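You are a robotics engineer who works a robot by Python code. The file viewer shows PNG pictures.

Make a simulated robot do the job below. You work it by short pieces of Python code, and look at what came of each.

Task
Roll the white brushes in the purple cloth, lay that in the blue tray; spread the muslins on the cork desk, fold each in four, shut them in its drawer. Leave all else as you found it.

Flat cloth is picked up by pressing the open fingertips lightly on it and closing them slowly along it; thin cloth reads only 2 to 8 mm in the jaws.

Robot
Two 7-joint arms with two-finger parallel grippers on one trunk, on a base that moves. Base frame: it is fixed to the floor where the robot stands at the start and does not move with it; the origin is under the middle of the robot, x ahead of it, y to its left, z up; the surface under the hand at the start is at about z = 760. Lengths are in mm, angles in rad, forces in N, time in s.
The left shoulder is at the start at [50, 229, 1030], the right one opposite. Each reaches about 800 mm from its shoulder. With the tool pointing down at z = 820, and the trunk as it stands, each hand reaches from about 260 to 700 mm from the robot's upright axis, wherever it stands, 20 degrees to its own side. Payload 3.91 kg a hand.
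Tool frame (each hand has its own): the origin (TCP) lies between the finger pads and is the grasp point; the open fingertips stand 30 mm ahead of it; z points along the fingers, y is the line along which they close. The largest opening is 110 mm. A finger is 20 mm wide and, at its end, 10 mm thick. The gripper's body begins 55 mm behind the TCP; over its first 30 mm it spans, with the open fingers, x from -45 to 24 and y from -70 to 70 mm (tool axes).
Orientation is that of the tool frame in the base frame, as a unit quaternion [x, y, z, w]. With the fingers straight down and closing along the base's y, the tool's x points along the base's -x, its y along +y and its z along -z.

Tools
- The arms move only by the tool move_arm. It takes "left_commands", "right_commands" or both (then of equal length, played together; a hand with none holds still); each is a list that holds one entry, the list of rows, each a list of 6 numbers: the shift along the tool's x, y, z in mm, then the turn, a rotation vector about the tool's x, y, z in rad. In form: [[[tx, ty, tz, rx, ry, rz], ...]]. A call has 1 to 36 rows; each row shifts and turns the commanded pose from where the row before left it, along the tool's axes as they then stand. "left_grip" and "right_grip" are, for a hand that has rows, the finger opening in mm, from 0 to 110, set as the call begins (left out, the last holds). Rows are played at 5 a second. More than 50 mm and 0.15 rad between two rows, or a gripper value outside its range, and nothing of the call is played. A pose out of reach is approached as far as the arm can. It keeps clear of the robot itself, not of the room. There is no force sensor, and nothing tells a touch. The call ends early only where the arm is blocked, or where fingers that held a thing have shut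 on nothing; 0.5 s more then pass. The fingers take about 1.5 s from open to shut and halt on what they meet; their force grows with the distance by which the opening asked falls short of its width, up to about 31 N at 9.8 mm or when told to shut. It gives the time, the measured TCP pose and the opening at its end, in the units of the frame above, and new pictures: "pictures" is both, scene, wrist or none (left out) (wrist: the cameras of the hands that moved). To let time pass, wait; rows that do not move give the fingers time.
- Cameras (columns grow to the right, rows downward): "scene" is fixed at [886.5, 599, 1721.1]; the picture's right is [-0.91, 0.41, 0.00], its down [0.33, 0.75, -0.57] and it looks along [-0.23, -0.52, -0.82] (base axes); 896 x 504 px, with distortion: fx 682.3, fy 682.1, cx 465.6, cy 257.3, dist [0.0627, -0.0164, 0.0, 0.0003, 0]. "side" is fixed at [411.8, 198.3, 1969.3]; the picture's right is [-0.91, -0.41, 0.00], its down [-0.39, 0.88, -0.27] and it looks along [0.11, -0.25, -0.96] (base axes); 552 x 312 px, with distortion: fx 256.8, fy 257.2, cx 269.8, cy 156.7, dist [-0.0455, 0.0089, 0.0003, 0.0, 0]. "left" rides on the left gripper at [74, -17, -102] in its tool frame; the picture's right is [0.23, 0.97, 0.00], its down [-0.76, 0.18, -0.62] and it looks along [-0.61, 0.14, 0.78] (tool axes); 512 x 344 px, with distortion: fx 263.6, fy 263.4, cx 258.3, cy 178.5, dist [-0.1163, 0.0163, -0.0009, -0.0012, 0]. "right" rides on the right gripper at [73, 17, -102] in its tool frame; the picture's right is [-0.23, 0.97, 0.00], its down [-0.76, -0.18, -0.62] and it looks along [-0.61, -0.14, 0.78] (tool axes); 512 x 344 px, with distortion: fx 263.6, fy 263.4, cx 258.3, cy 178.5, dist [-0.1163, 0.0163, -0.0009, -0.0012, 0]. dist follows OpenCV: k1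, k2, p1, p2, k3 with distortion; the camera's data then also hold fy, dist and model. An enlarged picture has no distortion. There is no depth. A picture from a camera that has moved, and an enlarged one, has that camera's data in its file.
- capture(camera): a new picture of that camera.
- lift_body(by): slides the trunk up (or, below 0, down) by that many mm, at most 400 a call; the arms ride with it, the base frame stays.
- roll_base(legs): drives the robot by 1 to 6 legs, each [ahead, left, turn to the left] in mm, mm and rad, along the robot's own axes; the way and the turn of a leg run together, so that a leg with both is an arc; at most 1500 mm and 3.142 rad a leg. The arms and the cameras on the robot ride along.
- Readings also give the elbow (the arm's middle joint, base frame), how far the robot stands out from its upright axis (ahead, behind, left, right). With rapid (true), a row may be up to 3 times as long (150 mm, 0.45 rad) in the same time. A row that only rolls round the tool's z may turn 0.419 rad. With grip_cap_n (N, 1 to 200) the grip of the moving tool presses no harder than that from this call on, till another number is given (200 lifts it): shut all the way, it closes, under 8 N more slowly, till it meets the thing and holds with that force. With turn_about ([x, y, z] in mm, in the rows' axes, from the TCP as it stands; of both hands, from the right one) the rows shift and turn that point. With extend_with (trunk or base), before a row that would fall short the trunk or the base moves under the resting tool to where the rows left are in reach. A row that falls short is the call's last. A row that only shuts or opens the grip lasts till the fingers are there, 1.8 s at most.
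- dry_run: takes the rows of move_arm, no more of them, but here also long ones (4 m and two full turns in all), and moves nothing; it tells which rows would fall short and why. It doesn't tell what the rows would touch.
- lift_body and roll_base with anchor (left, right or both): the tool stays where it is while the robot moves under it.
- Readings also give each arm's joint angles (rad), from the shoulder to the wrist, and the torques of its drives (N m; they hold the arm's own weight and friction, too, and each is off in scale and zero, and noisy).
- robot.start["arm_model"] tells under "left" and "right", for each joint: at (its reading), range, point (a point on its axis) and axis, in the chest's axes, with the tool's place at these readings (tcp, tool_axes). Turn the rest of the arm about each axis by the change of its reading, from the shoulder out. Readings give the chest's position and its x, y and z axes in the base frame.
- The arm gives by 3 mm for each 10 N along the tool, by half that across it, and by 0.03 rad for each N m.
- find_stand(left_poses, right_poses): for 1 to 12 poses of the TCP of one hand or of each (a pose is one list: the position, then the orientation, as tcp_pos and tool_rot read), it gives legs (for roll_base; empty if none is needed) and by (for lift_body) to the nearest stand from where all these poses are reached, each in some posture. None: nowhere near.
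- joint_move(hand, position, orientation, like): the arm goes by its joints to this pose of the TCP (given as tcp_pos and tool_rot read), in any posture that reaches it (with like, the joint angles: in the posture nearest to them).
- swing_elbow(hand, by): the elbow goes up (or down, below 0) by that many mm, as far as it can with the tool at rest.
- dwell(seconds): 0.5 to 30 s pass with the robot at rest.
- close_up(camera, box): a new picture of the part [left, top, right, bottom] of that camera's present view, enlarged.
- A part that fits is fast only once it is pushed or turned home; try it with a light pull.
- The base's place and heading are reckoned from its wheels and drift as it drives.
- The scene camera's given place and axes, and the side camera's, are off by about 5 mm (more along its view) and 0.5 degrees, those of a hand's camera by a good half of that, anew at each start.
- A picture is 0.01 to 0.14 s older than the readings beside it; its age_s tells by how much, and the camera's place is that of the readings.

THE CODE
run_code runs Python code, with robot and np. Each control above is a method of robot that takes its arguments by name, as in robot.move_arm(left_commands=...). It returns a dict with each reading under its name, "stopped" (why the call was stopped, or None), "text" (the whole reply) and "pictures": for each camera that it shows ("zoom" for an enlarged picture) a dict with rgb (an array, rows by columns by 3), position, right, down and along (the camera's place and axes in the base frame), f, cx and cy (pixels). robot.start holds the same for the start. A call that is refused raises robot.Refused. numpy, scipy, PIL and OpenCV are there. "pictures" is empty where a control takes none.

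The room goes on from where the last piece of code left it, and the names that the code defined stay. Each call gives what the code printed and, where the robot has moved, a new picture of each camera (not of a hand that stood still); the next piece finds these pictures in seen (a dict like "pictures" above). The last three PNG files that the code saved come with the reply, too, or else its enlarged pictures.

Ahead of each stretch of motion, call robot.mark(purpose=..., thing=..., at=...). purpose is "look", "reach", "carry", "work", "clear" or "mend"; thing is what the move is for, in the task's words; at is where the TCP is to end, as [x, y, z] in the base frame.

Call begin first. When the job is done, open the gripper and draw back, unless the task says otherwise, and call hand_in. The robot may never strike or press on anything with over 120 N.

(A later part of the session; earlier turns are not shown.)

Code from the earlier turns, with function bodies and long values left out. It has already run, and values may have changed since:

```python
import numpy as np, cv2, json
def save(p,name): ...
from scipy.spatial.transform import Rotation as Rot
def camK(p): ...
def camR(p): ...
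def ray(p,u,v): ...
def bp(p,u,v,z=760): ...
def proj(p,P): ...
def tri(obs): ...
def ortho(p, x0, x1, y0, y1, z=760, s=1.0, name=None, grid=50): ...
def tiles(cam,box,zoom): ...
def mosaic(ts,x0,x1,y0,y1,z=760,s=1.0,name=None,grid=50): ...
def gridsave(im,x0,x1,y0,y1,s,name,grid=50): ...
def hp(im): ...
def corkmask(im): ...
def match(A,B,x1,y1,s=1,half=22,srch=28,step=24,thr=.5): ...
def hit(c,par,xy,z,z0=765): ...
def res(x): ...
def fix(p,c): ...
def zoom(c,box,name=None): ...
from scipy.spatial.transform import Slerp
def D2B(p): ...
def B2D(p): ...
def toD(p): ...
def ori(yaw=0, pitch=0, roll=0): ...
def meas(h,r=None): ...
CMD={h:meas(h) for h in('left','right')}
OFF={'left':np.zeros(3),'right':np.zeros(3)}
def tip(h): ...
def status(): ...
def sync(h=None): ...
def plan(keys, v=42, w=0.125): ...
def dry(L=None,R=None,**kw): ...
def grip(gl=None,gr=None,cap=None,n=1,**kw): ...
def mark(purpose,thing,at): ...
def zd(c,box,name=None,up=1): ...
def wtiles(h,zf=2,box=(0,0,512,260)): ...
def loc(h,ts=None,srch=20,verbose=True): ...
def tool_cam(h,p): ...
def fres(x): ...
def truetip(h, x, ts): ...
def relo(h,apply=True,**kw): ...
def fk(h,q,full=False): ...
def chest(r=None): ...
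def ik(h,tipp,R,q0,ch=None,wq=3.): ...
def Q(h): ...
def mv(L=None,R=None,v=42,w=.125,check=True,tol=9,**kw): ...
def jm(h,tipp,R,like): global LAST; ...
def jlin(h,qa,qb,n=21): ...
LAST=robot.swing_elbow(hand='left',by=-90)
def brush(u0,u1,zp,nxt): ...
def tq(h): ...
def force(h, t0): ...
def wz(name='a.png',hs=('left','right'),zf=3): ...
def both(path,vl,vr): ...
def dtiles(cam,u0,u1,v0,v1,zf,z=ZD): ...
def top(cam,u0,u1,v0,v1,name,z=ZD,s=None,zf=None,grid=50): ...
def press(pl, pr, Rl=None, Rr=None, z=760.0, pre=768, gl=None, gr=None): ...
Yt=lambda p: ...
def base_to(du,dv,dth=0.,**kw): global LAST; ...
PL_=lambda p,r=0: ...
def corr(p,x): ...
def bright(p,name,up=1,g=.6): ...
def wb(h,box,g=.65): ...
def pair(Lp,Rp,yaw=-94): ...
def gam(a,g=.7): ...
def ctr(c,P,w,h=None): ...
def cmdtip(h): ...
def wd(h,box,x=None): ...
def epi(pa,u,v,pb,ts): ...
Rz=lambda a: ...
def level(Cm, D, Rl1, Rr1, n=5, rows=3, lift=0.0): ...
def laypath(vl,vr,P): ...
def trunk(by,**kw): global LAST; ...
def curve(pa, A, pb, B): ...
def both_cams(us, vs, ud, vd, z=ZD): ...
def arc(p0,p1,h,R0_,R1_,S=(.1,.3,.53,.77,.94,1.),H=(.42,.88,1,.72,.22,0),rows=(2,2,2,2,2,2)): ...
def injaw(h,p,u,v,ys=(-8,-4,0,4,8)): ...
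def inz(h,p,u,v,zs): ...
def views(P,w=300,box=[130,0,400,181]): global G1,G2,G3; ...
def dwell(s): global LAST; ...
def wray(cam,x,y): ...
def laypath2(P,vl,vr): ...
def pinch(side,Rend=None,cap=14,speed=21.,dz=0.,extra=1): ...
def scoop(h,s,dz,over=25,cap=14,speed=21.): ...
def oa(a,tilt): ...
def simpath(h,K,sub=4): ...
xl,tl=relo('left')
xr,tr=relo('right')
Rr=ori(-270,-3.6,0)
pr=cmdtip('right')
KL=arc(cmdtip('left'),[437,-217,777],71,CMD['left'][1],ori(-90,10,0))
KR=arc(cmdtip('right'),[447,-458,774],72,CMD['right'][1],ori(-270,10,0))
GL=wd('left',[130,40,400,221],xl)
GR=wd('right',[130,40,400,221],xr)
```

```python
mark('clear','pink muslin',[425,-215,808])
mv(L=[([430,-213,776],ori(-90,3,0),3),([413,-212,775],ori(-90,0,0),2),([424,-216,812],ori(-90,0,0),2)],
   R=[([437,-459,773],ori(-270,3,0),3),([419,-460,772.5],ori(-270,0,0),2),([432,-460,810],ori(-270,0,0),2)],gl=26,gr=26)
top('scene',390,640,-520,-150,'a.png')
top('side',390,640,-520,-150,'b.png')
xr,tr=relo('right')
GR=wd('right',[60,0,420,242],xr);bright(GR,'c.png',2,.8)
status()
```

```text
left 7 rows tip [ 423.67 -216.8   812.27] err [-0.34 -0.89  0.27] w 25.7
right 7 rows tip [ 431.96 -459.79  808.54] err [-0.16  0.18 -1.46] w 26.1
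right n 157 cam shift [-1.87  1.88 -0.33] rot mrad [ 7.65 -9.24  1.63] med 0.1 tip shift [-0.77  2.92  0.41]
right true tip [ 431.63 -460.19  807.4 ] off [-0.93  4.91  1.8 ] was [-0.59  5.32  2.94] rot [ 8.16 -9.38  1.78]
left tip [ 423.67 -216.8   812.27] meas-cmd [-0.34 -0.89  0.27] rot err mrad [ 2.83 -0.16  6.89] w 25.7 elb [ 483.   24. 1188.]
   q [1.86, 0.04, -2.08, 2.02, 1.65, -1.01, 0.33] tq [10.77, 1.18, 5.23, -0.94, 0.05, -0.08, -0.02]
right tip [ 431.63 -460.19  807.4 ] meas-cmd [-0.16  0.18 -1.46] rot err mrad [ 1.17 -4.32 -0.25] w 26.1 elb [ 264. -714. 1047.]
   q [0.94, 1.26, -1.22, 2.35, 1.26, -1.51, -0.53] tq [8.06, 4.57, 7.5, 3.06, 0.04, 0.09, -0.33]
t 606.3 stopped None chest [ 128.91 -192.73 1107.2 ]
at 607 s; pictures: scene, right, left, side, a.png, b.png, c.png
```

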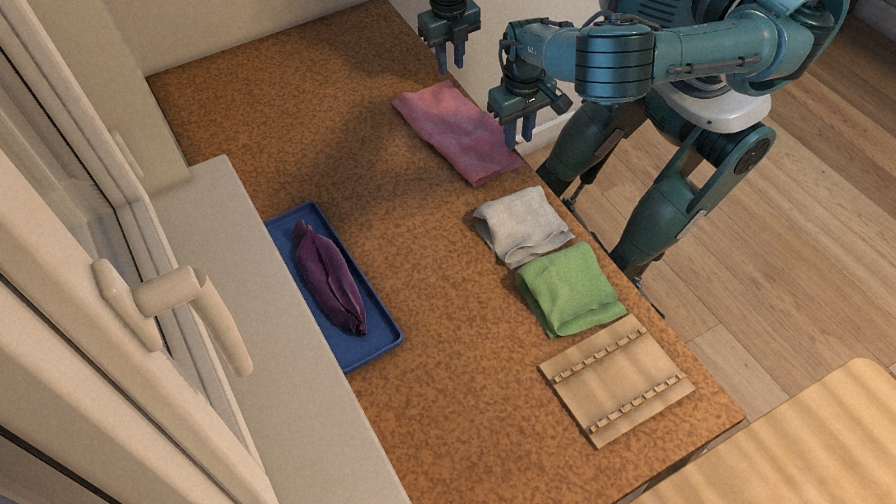

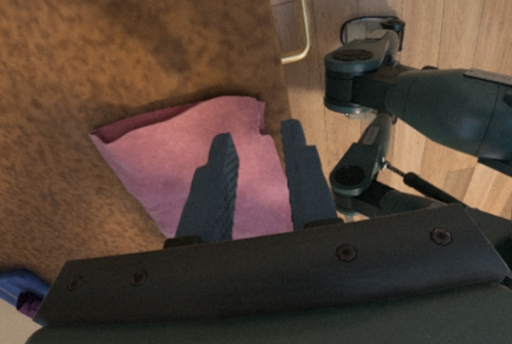

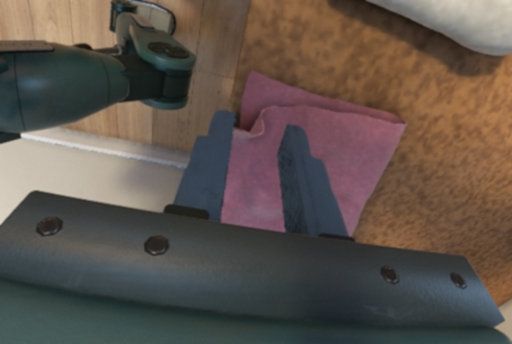

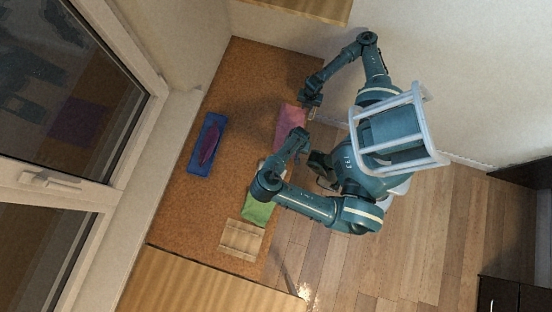

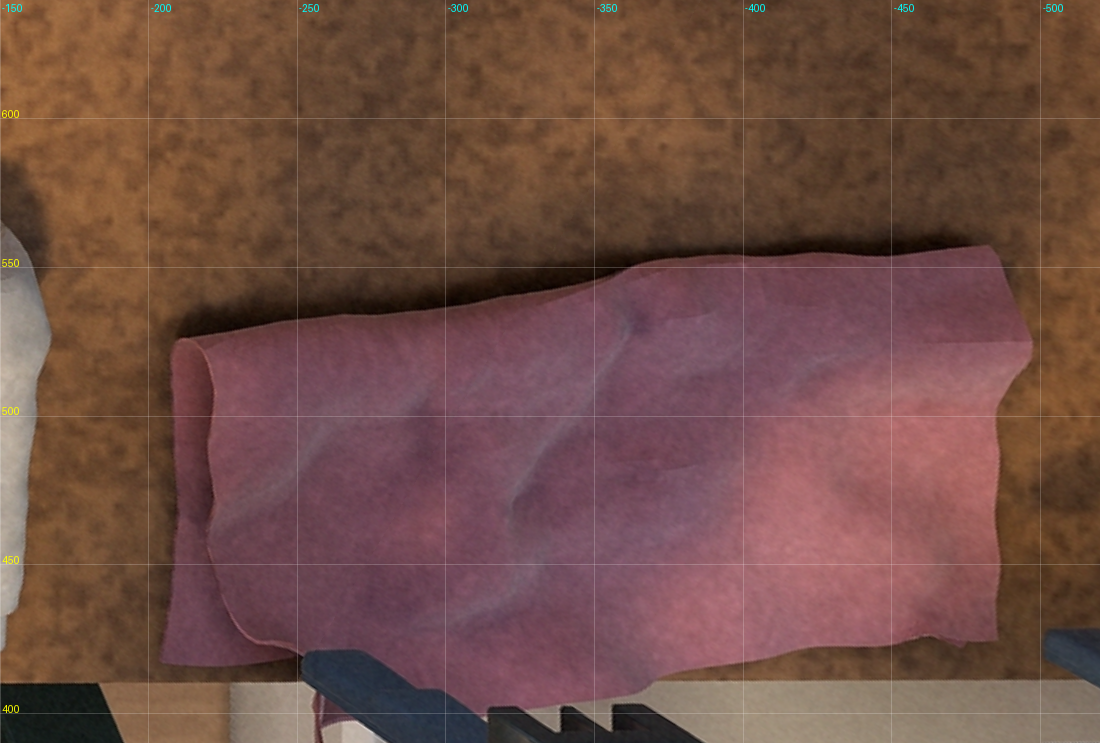

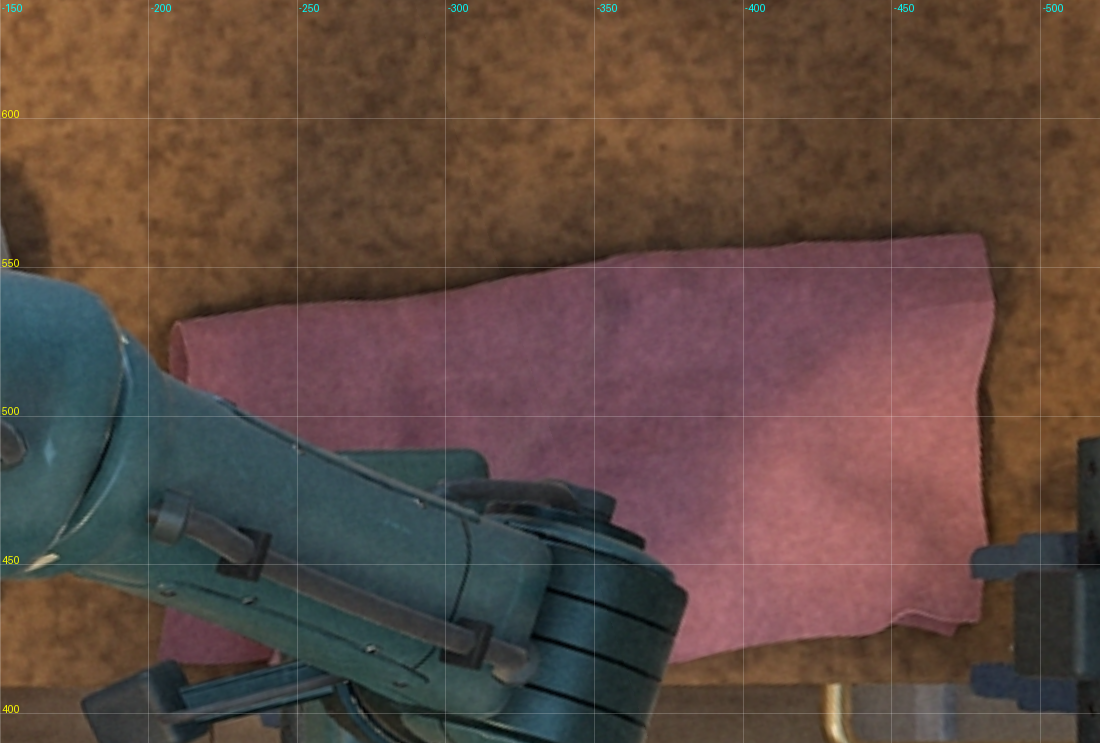

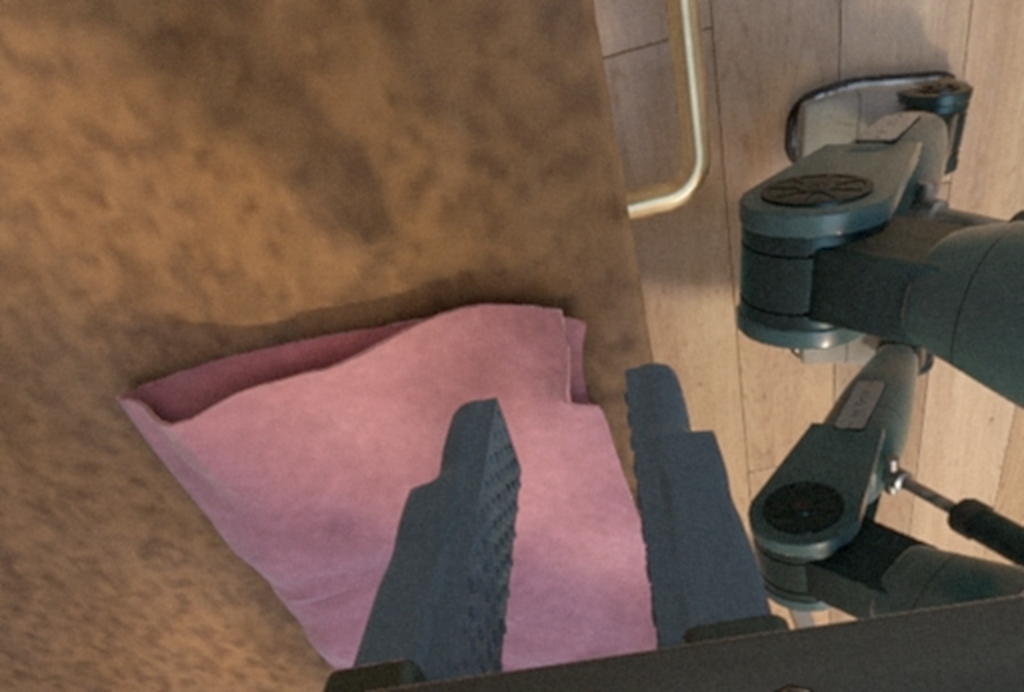

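```python
xl,tl=relo('left',apply=False)
GL=wd('left',[170,30,430,205],xl);bright(GL,'a.png',2,.7)
G1=zd('scene',ctr('scene',[450,-250,770],120));bright(G1,'b.png',1,.7)
G2=zd('side',ctr('side',[450,-260,770],60));bright(G2,'c.png',2,.7)
```

```text
left n 280 cam shift [ 6.27 -6.07 -1.64] rot mrad [  7.87 -16.44  13.11] med 0.09 tip shift [ 9.38 -4.77 -1.88]
left true tip [ 426.87 -222.4   810.97] off [6.89 0.29 2.37] was [3.68 5.89 3.67] rot [  8.21 -17.83  10.79]
at 607 s; pictures: a.png, b.png, c.png
```

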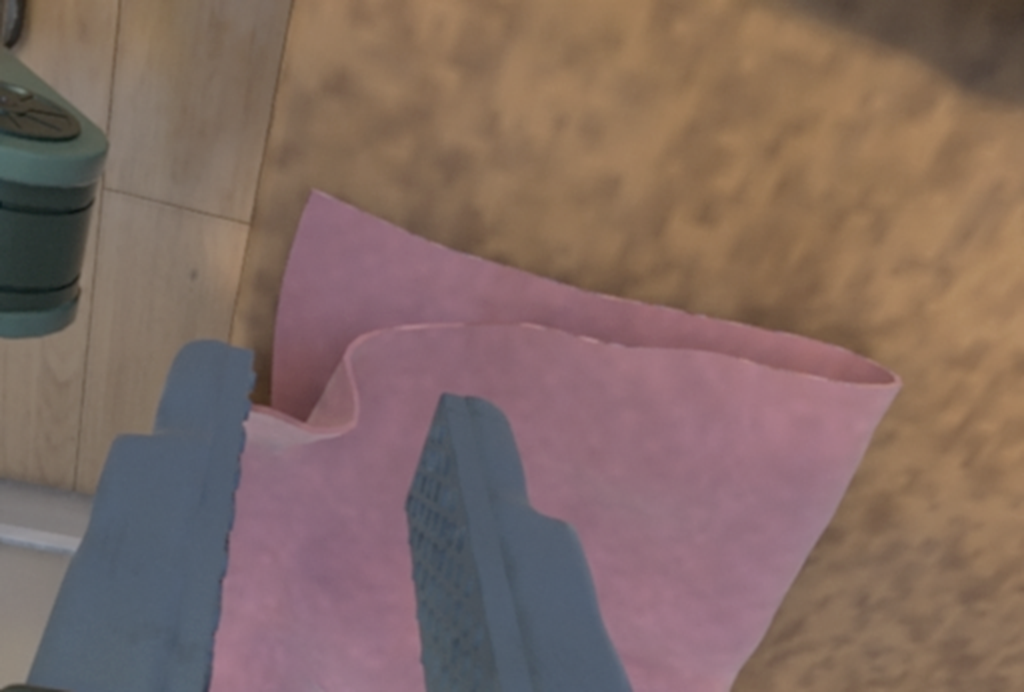

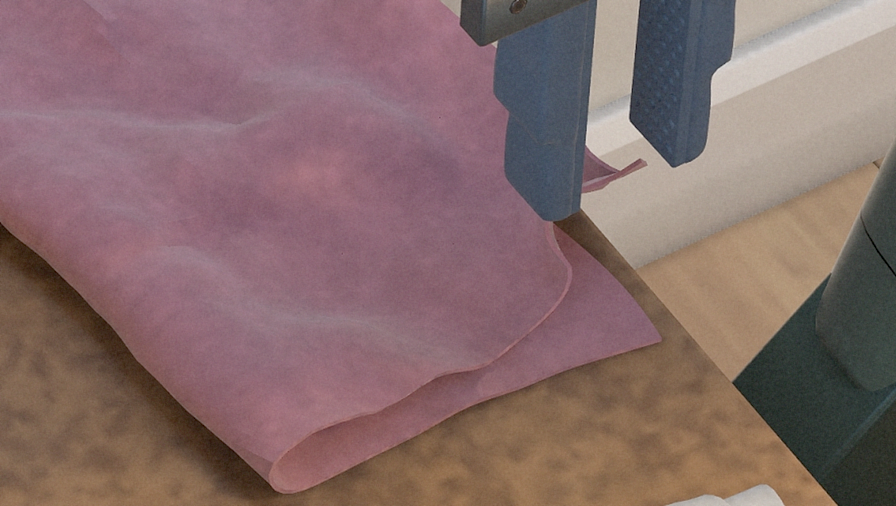

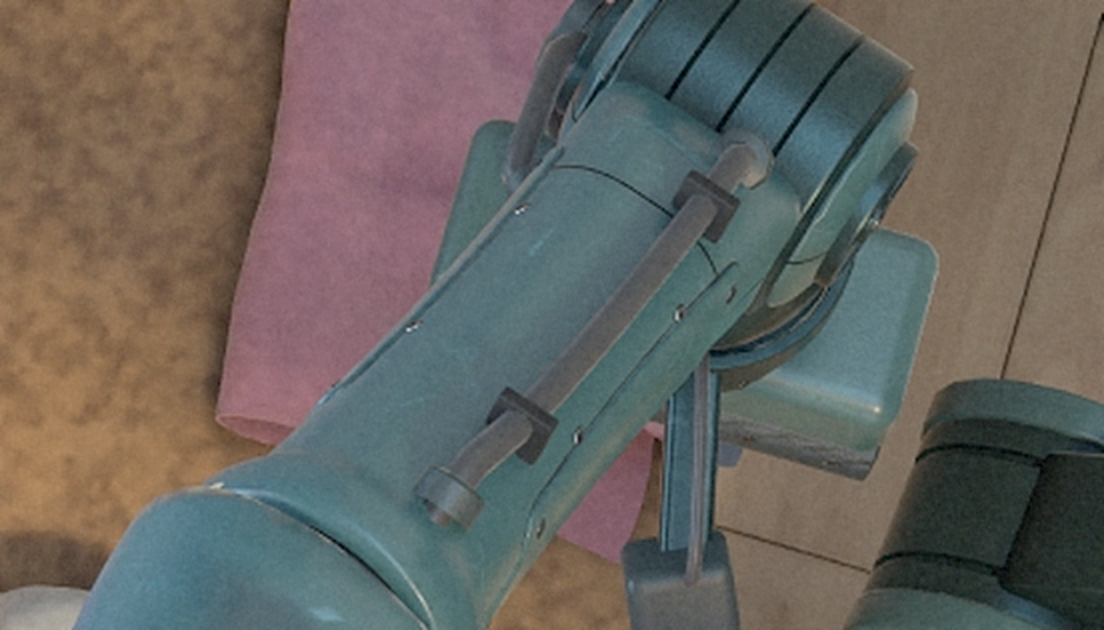

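```python
print('lower corner',tri([(GL,314/2,189/2),(G1,662,341)]))
print('fold',tri([(GL,901/2,381/2),(G1,272,480)]))
curve(GL,[(a/2,b/2) for a,b in[(800,372),(700,352),(600,340),(520,324),(420,326),(365,336),(347,360),(355,420),(320,436),(250,415)]],G1,[(272,470),(300,440),(340,422),(380,410),(440,375),(490,364),(530,330),(565,290),(571,265),(555,228),(583,190),(620,176),(646,162)])
for z in(770,780,790):print(z,bp(G1,646,162,z).round(1))
```

```text
lower corner (array([ 418.43, -202.66,  765.36]), [array([-0.6, -1.7]), array([-1.9, -1.3])])
fold (array([ 531.22, -205.3 ,  777.67]), [array([ 0., -4.]), array([-3.8, -4.6])])
(400.0, 186.0) [ 510.6 -208.6  781. ] 0.5
(350.0, 176.0) [ 493.7 -211.1  775.8] 0.4
(300.0, 170.0) [ 475.4 -213.9  774.3] 0.4
(260.0, 162.0) [ 462.4 -217.2  766.6] 0.4
(210.0, 163.0) [ 444.9 -223.9  762.1] 0.4
(182.5, 168.0) [ 436.8 -233.   750.9] 0.4
(173.5, 180.0) [ 439.  -253.2  718.5] 0.4
(177.5, 210.0) [ 455.1 -298.5  660.2] 0.4
(160.0, 218.0) [ 449.7 -324.8  625.9] 3.8
(125.0, 207.5) [ 423.2 -325.3  621.8] 0.4
770 [ 390.6 -252.2  770. ]
780 [ 396.4 -244.4  780. ]
790 [ 402.3 -236.6  790. ]
at 607 s; pictures: none, as the robot has not moved
```

```python
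OFF['left']=np.array([6.9,.3,2.4]);sync('left')
Rl=ori(-90,2,0)
mark('mend','pink muslin upper left corner',[403,-254,766])
mv(L=[([404,-252,803],Rl,2),([403,-254,767],Rl,3)],gl=34)
GL=wd('left',[170,60,380,201],xl);bright(GL,'a.png',2,.7)
G1=zd('scene',ctr('scene',[430,-250,770],100));bright(G1,'b.png',1,.7)
```

```text
left 5 rows tip [ 402.63 -254.38  766.72] err [-0.34 -0.32 -0.28] w 33.7
at 608 s; pictures: scene, left, side, a.png, b.png
```

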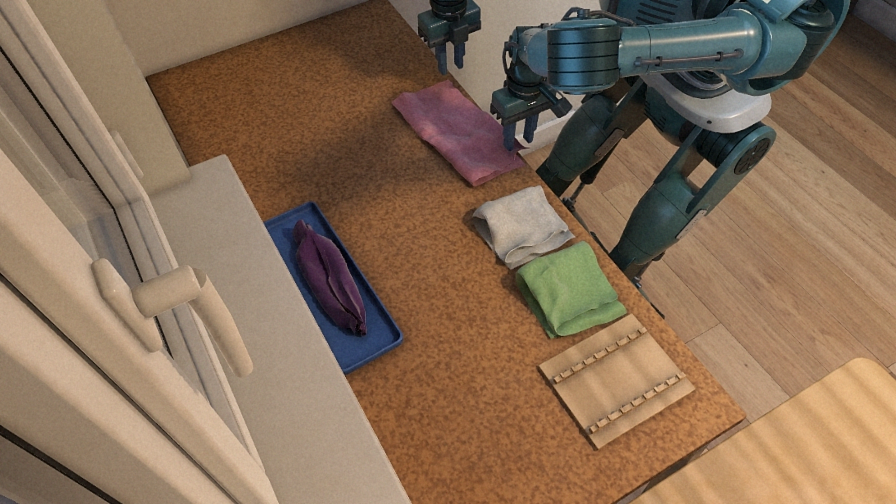

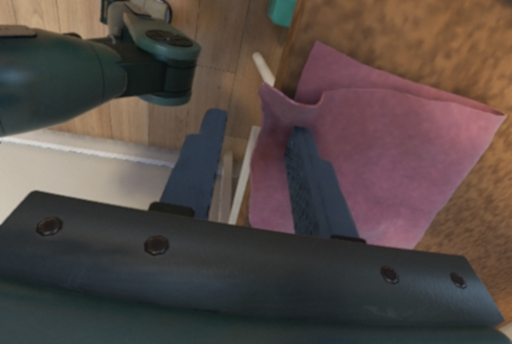

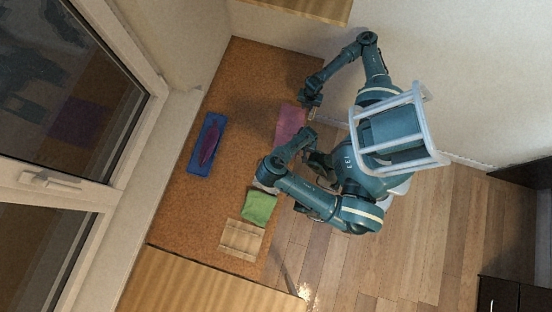

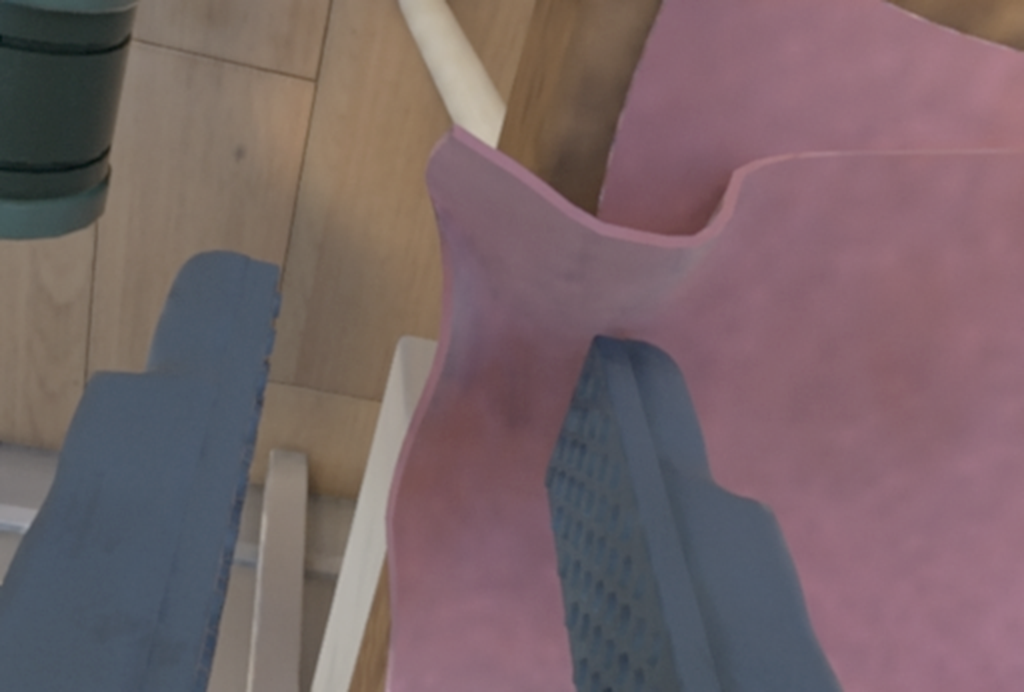

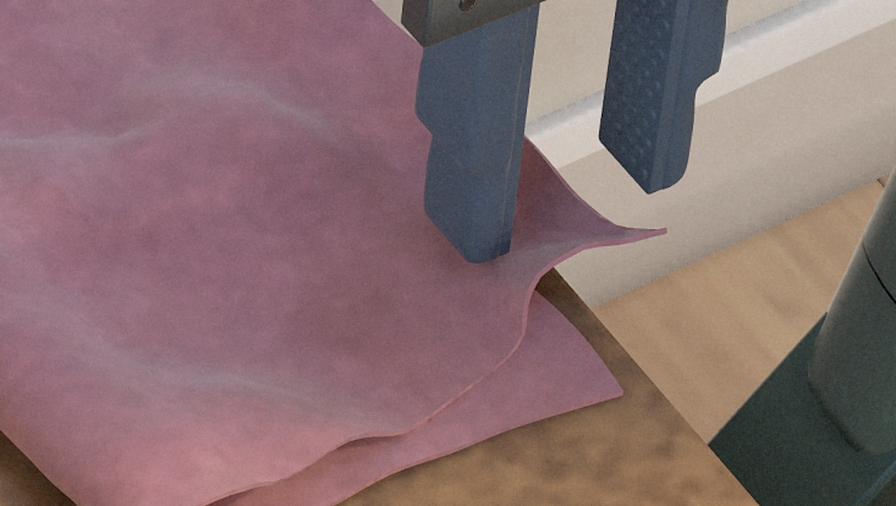

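```python
C,e=tri([(GL,455/2,125/2),(G1,666,231)]);print(C,e)
pinch({'left':1})
pl=cmdtip('left');print(pl)
if LAST['left_gripper_width']>1:
    mv(L=[([428,-242,783],Rl,2),([439,-229,777],Rl,2)])
GL=wd('left',[170,30,430,205],xl);bright(GL,'a.png',2,.7)
top('scene',390,640,-520,-150,'b.png')
```

```text
[ 396.47 -221.36  785.04] [array([0.5, 1.6]), array([1.4, 0.5])]
left 10 rows tip [ 418.55 -254.18  766.82] err [-0.25 -0.12 -0.73] w 2.0
[ 418.84 -254.    767.55]
left 4 rows tip [ 438.94 -228.93  776.02] err [-0.02  0.13 -0.98] w 2.0
at 612 s; pictures: scene, left, side, a.png, b.png
```

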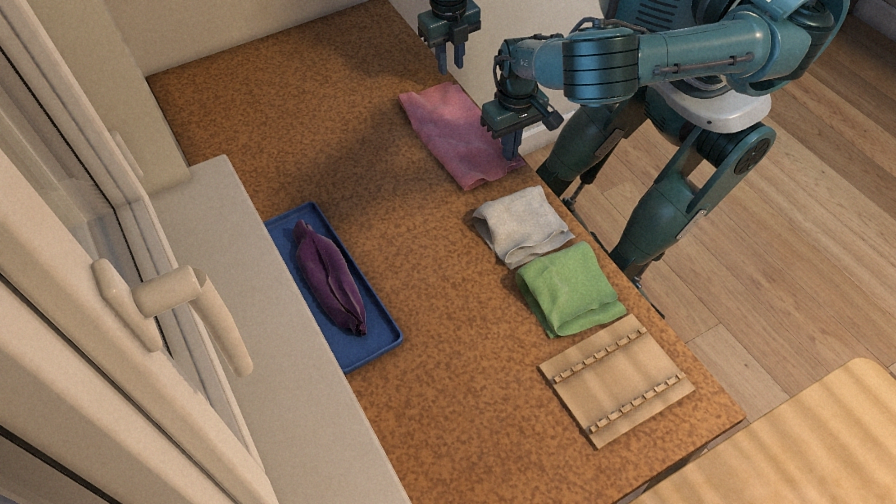

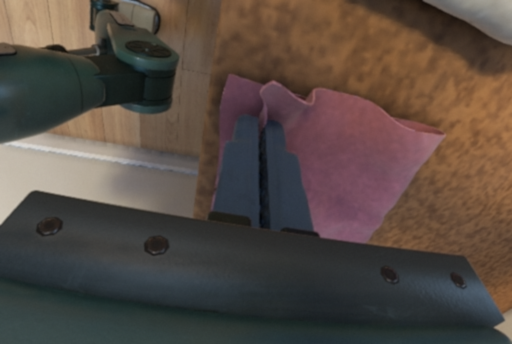

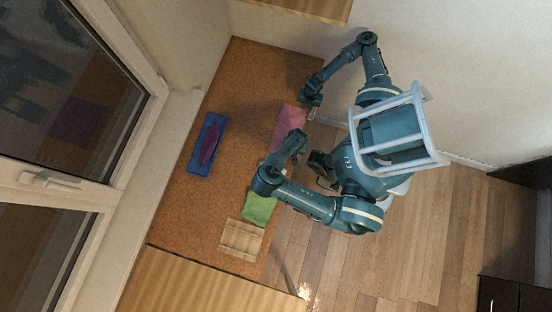

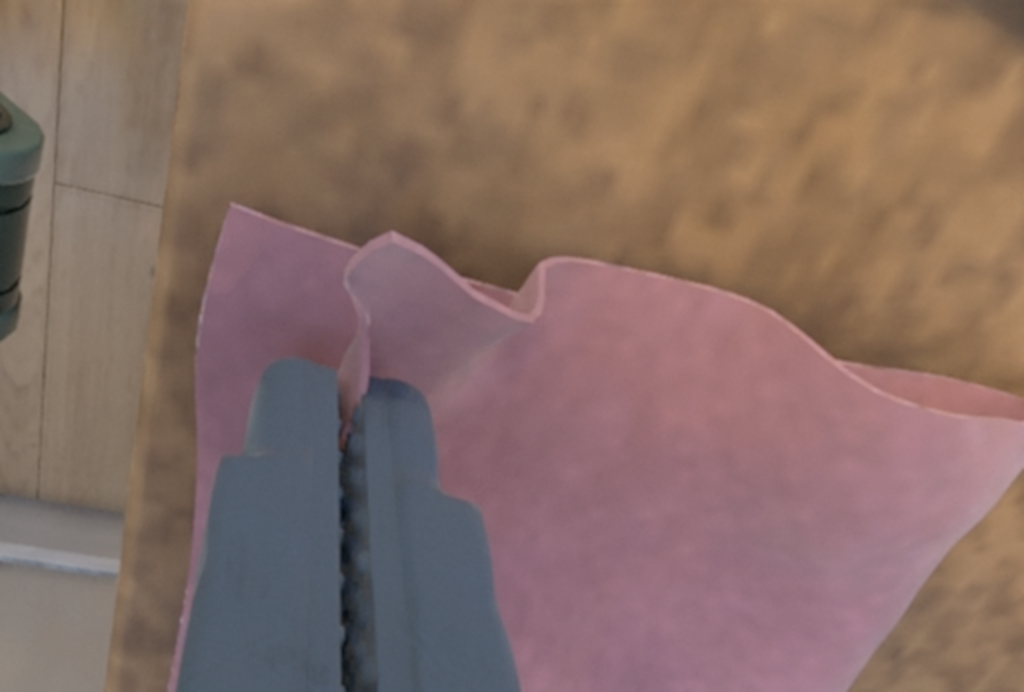

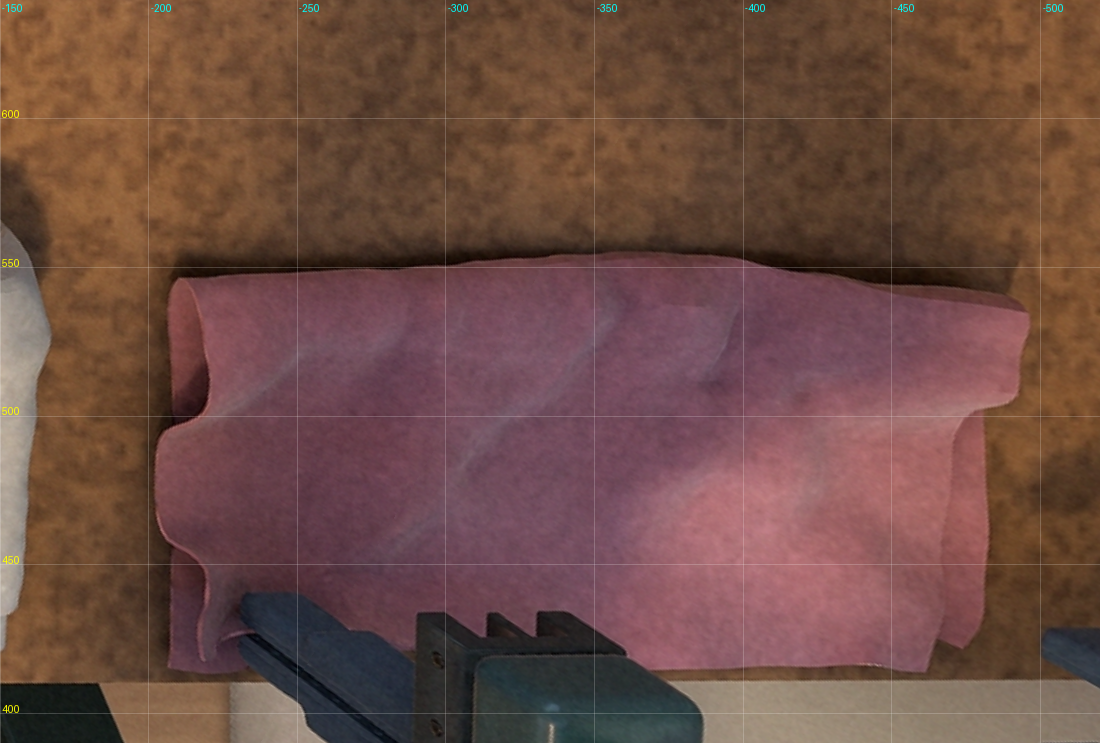

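```python
mv(L=[([440,-238,775],Rl,2)])
mark('clear','pink muslin',[430,-245,812])
mv(L=[([434,-239,775],Rl,3),([421,-239,775],ori(-90,0,0),2),([430,-243,812],ori(-90,0,0),2)],gl=24)
GL=wd('left',[170,30,430,205],xl);bright(GL,'c.png',2,.7)
top('scene',390,640,-520,-150,'a.png')
top('side',390,640,-520,-150,'b.png')
```

```text
left 2 rows tip [ 440.49 -238.36  774.92] err [ 0.52 -0.3  -0.08] w 2.0
left 7 rows tip [ 430.3  -243.17  811.6 ] err [ 0.25 -0.29 -0.4 ] w 23.8
at 614 s; pictures: scene, left, side, c.png, a.png, b.png
```

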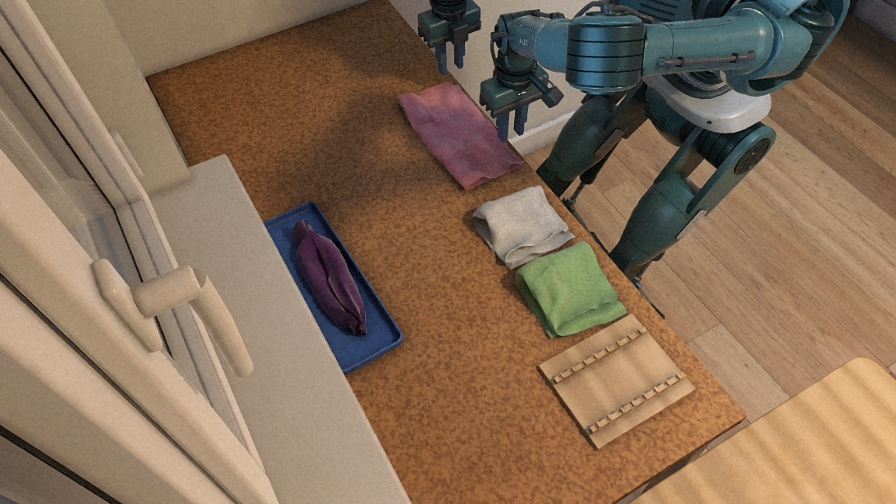

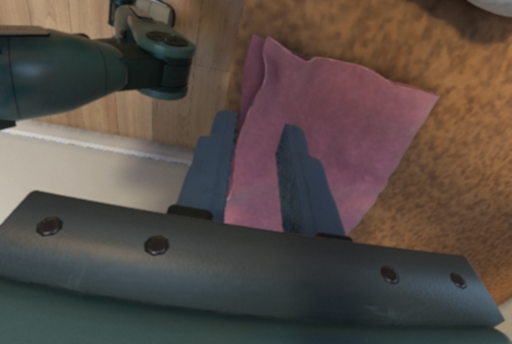

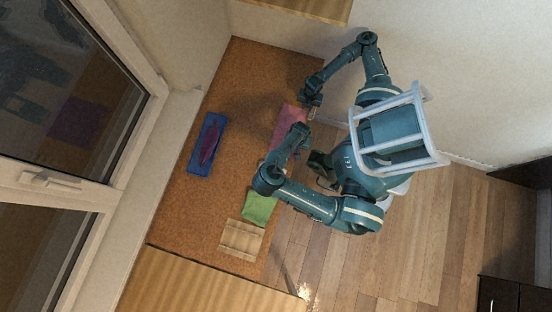

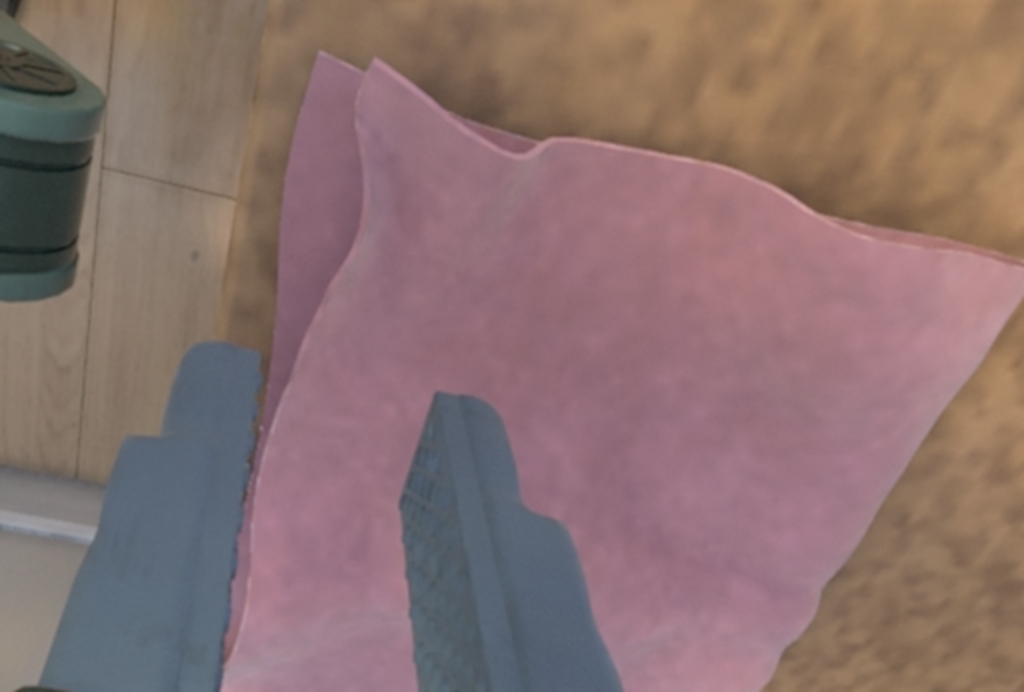

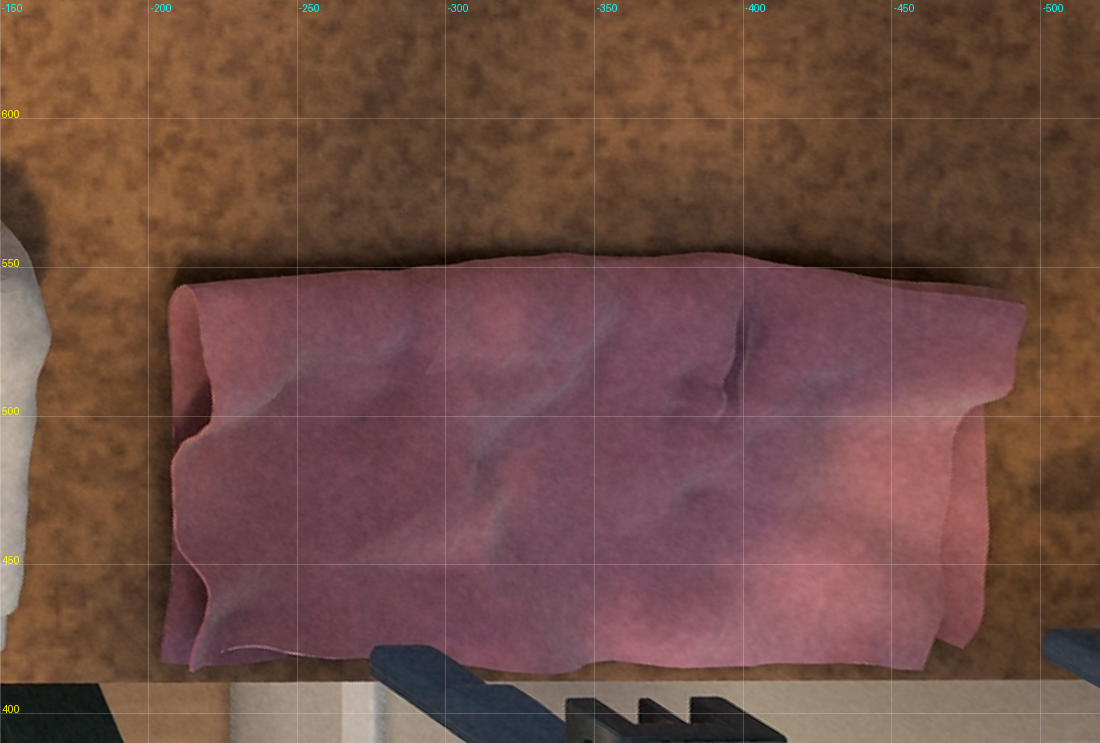

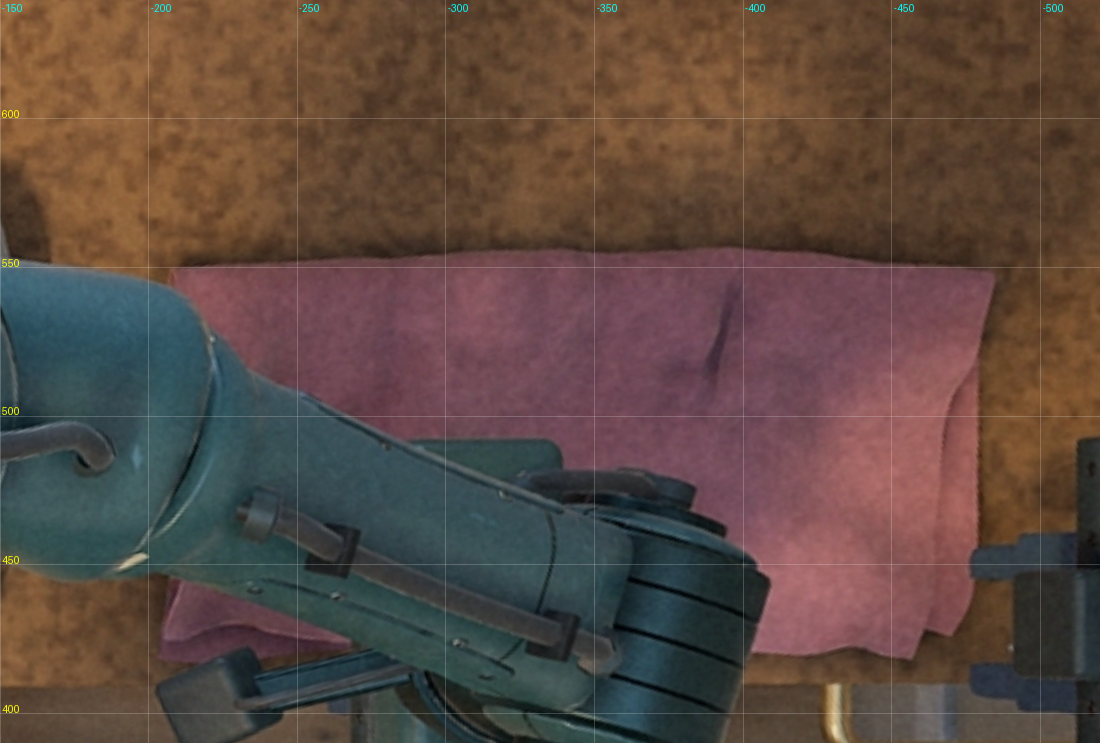

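```python
print(both_cams(538,-495,548,-484),both_cams(415,-461,419,-457),both_cams(422,-474,426,-470))
def simq(h,q,keys,ch,sub=3,show=True):
    (p0,R0_,c0)=keys[0]
    for (p,R_,c) in keys[1:]:
        sl=Slerp([0,1],Rot.concatenate([R0_,R_]))
        for i in range(1,sub+1):
            s=i/sub;q,e,el=ik(h,np.array(p0)+(np.array(p)-p0)*s,sl(s),q,(np.array(c0)+(np.array(c)-c0)*s,ch))
        if show:print(h,np.round(p),np.round(c),q.round(2),round(e,1),el.round())
        p0,R0_,c0=np.array(p,float),R_,np.array(c,float)
    return q
c0,Rc0=chest();Rr=ori(-182,-12,0);Rl=ori(0,0,4.5)
for bv in(-275,-295):
    c1=np.array([c0[0],bv,c0[2]])
    simq('right',Q('right'),[(cmdtip('right'),CMD['right'][1],c0),([533,-470,808],Rr,c0),([533,-470,808],Rr,c1),([533,-470,762],Rr,c1),([533,-235,781],Rr,c1),([533,-210,781],ori(-182,-12,7),c1)],Rc0)
    simq('left',Q('left'),[(cmdtip('left')+[0,bv+193,0],CMD['left'][1],c1),([445,-458,805],Rl,c1),([445,-458,762],Rl,c1),([445,-235,779],ori(0,0,-4),c1)],Rc0)
```

```text
[ 546.3 -473.9  784.1] [ 419.1 -453.3  771.7] [ 426.  -466.2  771.7]
right [ 533 -470  808] [ 129. -193. 1107.] [ 1.13  0.95 -1.26  1.77  1.46 -1.71 -2.34] 0.0 [ 349. -667. 1029.]
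right [ 533 -470  808] [ 129. -275. 1107.] [ 1.14  0.76 -1.28  1.78  1.44 -1.74 -2.14] 0.0 [ 390. -708. 1014.]
right [ 533 -470  762] [ 129. -275. 1107.] [ 1.07  0.74 -1.33  1.73  1.37 -1.65 -2.17] 0.0 [ 386. -704.  997.]
right [ 533 -235  781] [ 129. -275. 1107.] [ 1.15  0.08 -1.38  1.37  1.33 -1.7  -1.87] 0.0 [ 460. -516.  985.]
right [ 533 -210  781] [ 129. -275. 1107.] [ 1.12  0.08 -1.34  1.38  1.33 -1.62 -1.9 ] 0.0 [ 456. -515.  977.]
left [ 445 -458  805] [ 129. -275. 1107.] [ 1.55 -0.38 -1.84  1.32  1.63 -1.39  1.71] 0.2 [ 461. -185. 1097.]
left [ 445 -458  762] [ 129. -275. 1107.] [ 1.4  -0.38 -1.85  1.27  1.49 -1.4   1.7 ] 0.0 [ 456. -185. 1054.]
left [ 445 -235  779] [ 129. -275. 1107.] [ 1.51  0.45 -1.92  2.14  1.31 -1.22  1.76] 0.0 [ 471.   66. 1084.]
right [ 533 -470  808] [ 129. -193. 1107.] [ 1.13  0.95 -1.26  1.77  1.46 -1.71 -2.34] 0.0 [ 349. -667. 1029.]
right [ 533 -470  808] [ 129. -295. 1107.] [ 1.15  0.71 -1.29  1.77  1.44 -1.74 -2.09] 0.0 [ 400. -716. 1011.]
right [ 533 -470  762] [ 129. -295. 1107.] [ 1.08  0.69 -1.34  1.72  1.36 -1.66 -2.13] 0.0 [ 395. -711.  993.]
right [ 533 -235  781] [ 129. -295. 1107.] [ 1.16  0.02 -1.38  1.31  1.33 -1.7  -1.86] 0.0 [ 461. -516.  987.]
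right [ 533 -210  781] [ 129. -295. 1107.] [ 1.13  0.02 -1.35  1.31  1.33 -1.61 -1.9 ] 0.0 [ 457. -515.  979.]
left [ 445 -458  805] [ 129. -295. 1107.] [ 1.75 -0.38 -2.    1.42  1.85 -1.19  1.71] 0.0 [ 458. -204. 1149.]
left [ 445 -458  762] [ 129. -295. 1107.] [ 1.6  -0.38 -2.02  1.36  1.71 -1.2   1.72] 0.0 [ 461. -204. 1106.]
left [ 445 -235  779] [ 129. -295. 1107.] [ 1.79  0.39 -2.21  2.18  1.4  -0.94  1.8 ] 0.0 [ 473.   30. 1160.]
at 614 s; pictures: none, as the robot has not moved
```

```python
mark('reach','pink muslin right end',[533,-470,808])
mv(R=[([500,-466,820],ori(-222,-6,0)),([533,-470,808],Rr)],gr=36,w=.14)
base_to(0,-105,anchor='right')
status()
print(LAST['text'][-900:])
```

```text
right 13 rows tip [ 532.73 -469.71  806.46] err [-0.23  0.24 -1.55] w 36.3
base [ 127.34 -297.53    0.  ] 0.092 None
left tip [ 429.31 -348.39  811.4 ] meas-cmd [0. 0. 0.] rot err mrad [0. 0. 0.] w 23.8 elb [ 482.  -99. 1187.]
   q [1.86, -0.02, -2.06, 1.95, 1.68, -1.0, 0.3] tq [11.2, 1.89, 5.23, -0.6, 0.02, -0.03, 0.01]
right tip [ 531.83 -470.14  806.45] meas-cmd [0. 0. 0.] rot err mrad [0. 0. 0.] w 36.3 elb [ 400. -717. 1012.]
   q [1.15, 0.7, -1.31, 1.77, 1.44, -1.73, -2.08] tq [14.38, 2.4, 8.7, 3.4, 0.18, 0.13, -0.32]
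t 620.1 stopped None chest [ 128.44 -297.55 1107.8 ]
time_s: 620.1
left_tcp_pos: [459.2, -298.5, 839.0]
left_tool_rot: [0.668, 0.744, -0.002, 0.001]
left_gripper_width: 23.8
left_joint angles: [1.859, -0.021, -2.065, 1.948, 1.684, -1.005, 0.304]
left_joint torques: [11.2, 1.89, 5.23, -0.6, 0.02, -0.03, 0.01]
left_elbow: [490.0, -44.0, 1187.0]
right_tcp_pos: [589.3, -411.1, 834.0]
right_tool_rot: [0.994, 0.037, -0.104, 0.006]
right_gripper_width: 36.3
right_joint angles: [1.154, 0.703, -1.307, 1.772, 1.438, -1.728, -2.084]
right_joint torques: [14.38, 2.4, 8.7, 3.4, 0.18, 0.13, -0.32]
right_elbow: [479.0, -667.1, 1011.9]
trunk travel left (down, up): [-328.0, 175.0]
robot x, y, heading: [160.2, -281.2, 0.092]
stands out: [540.0, 300.0, 300.0, 480.0]
chest position: [161.3, -281.1, 1107.8]
chest axes: [[0.9955, 0.0946, 0.0], [-0.0946, 0.9955, 0.0005], [0.0, -0.0005, 1.0]]
at 620 s; pictures: scene, right, left, side
```

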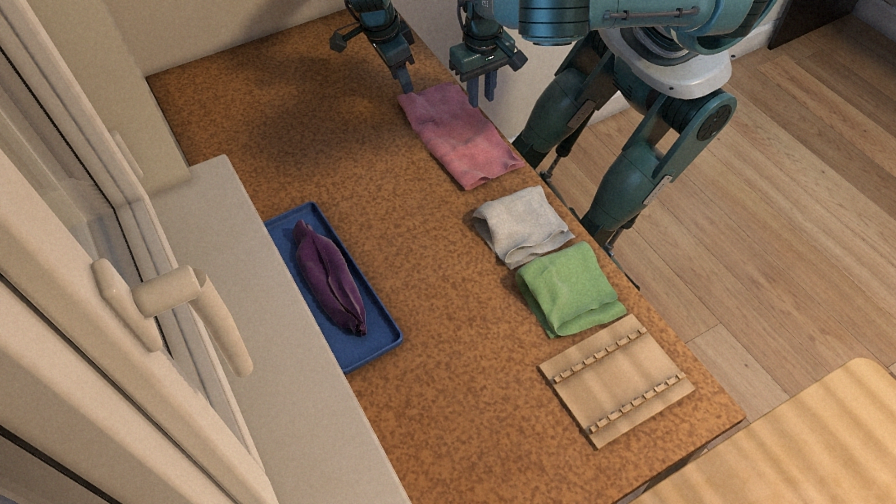

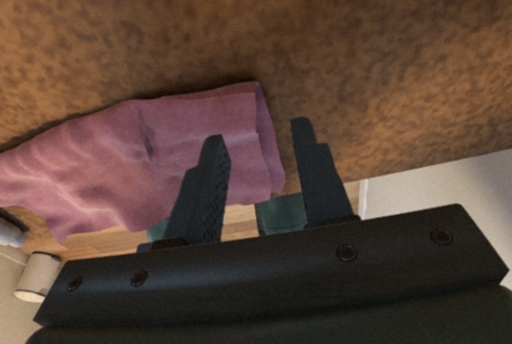

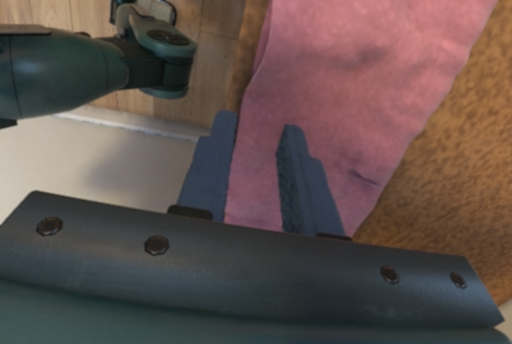

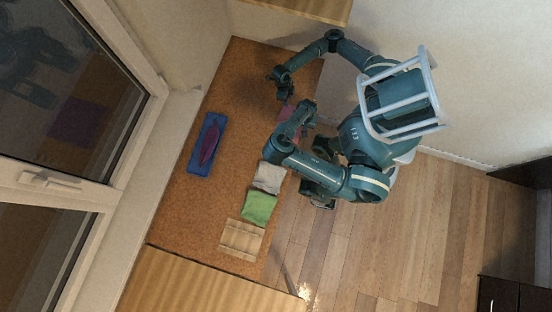

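```python
xr,tr=relo('right')
sync()
L=[([430,-366,812],ori(-25,0,2)),([444,-456,803],Rl)]
mark('reach','pink muslin right end',[444,-456,803])
mv(L=L,gl=40,w=.14)
xl,tl=relo('left');xr,tr=relo('right')
GL=wd('left',[110,20,400,215],xl);bright(GL,'a.png',2,.8)
GR=wd('right',[130,40,370,201],xr);bright(GR,'b.png',2,.8)
G1=zd('scene',ctr('scene',[490,-460,775],130));bright(G1,'c.png',1,.7)
status()
```

```text
right n 160 cam shift [-1.76  2.51  0.71] rot mrad [10.63  0.77  1.77] med 0.08 tip shift [-1.89  3.56  1.01]
right true tip [ 529.19 -471.57  807.42] off [-3.57  3.48  2.77] was [-0.93  4.91  1.8 ] rot [10.83  1.27  1.88]
left 13 rows tip [ 443.83 -455.55  803.4 ] err [-0.07  0.33  0.39] w 39.9
left n 96 cam shift [12.83  2.78 -1.48] rot mrad [11.7  -5.74 15.64] med 0.09 tip shift [13.1   5.46 -0.7 ]
left true tip [ 444.91 -453.19  804.29] off [7.98 2.66 3.29] was [6.9 0.3 2.4] rot [13.11 -5.23 13.36]
right n 153 cam shift [-1.71  2.67  0.67] rot mrad [10.15  0.61  2.27] med 0.09 tip shift [-1.83  3.61  0.94]
right true tip [ 529.2  -471.12  807.05] off [-3.51  3.53  2.7 ] was [-3.57  3.48  2.77] rot [10.34  1.1   2.38]
left tip [ 444.91 -453.19  804.29] meas-cmd [-0.07  0.33  0.39] rot err mrad [3.77 3.31 0.79] w 39.9 elb [ 465. -196. 1132.]
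   q [1.69, -0.34, -1.95, 1.44, 1.76, -1.25, 1.74] tq [11.24, 1.45, 6.06, -0.7, -0.03, -0.08, 0.04]
right tip [ 529.2  -471.12  807.05] meas-cmd [-0.05  0.41 -0.3 ] rot err mrad [0. 0. 0.] w 36.3 elb [ 400. -717. 1011.]
   q [1.15, 0.7, -1.31, 1.77, 1.44, -1.73, -2.08] tq [15.58, 2.91, 9.39, 3.79, 0.29, -0.12, -0.24]
t 623.1 stopped None chest [ 128.7  -297.08 1107.1 ]
at 623 s; pictures: scene, left, side, a.png, b.png, c.png
```

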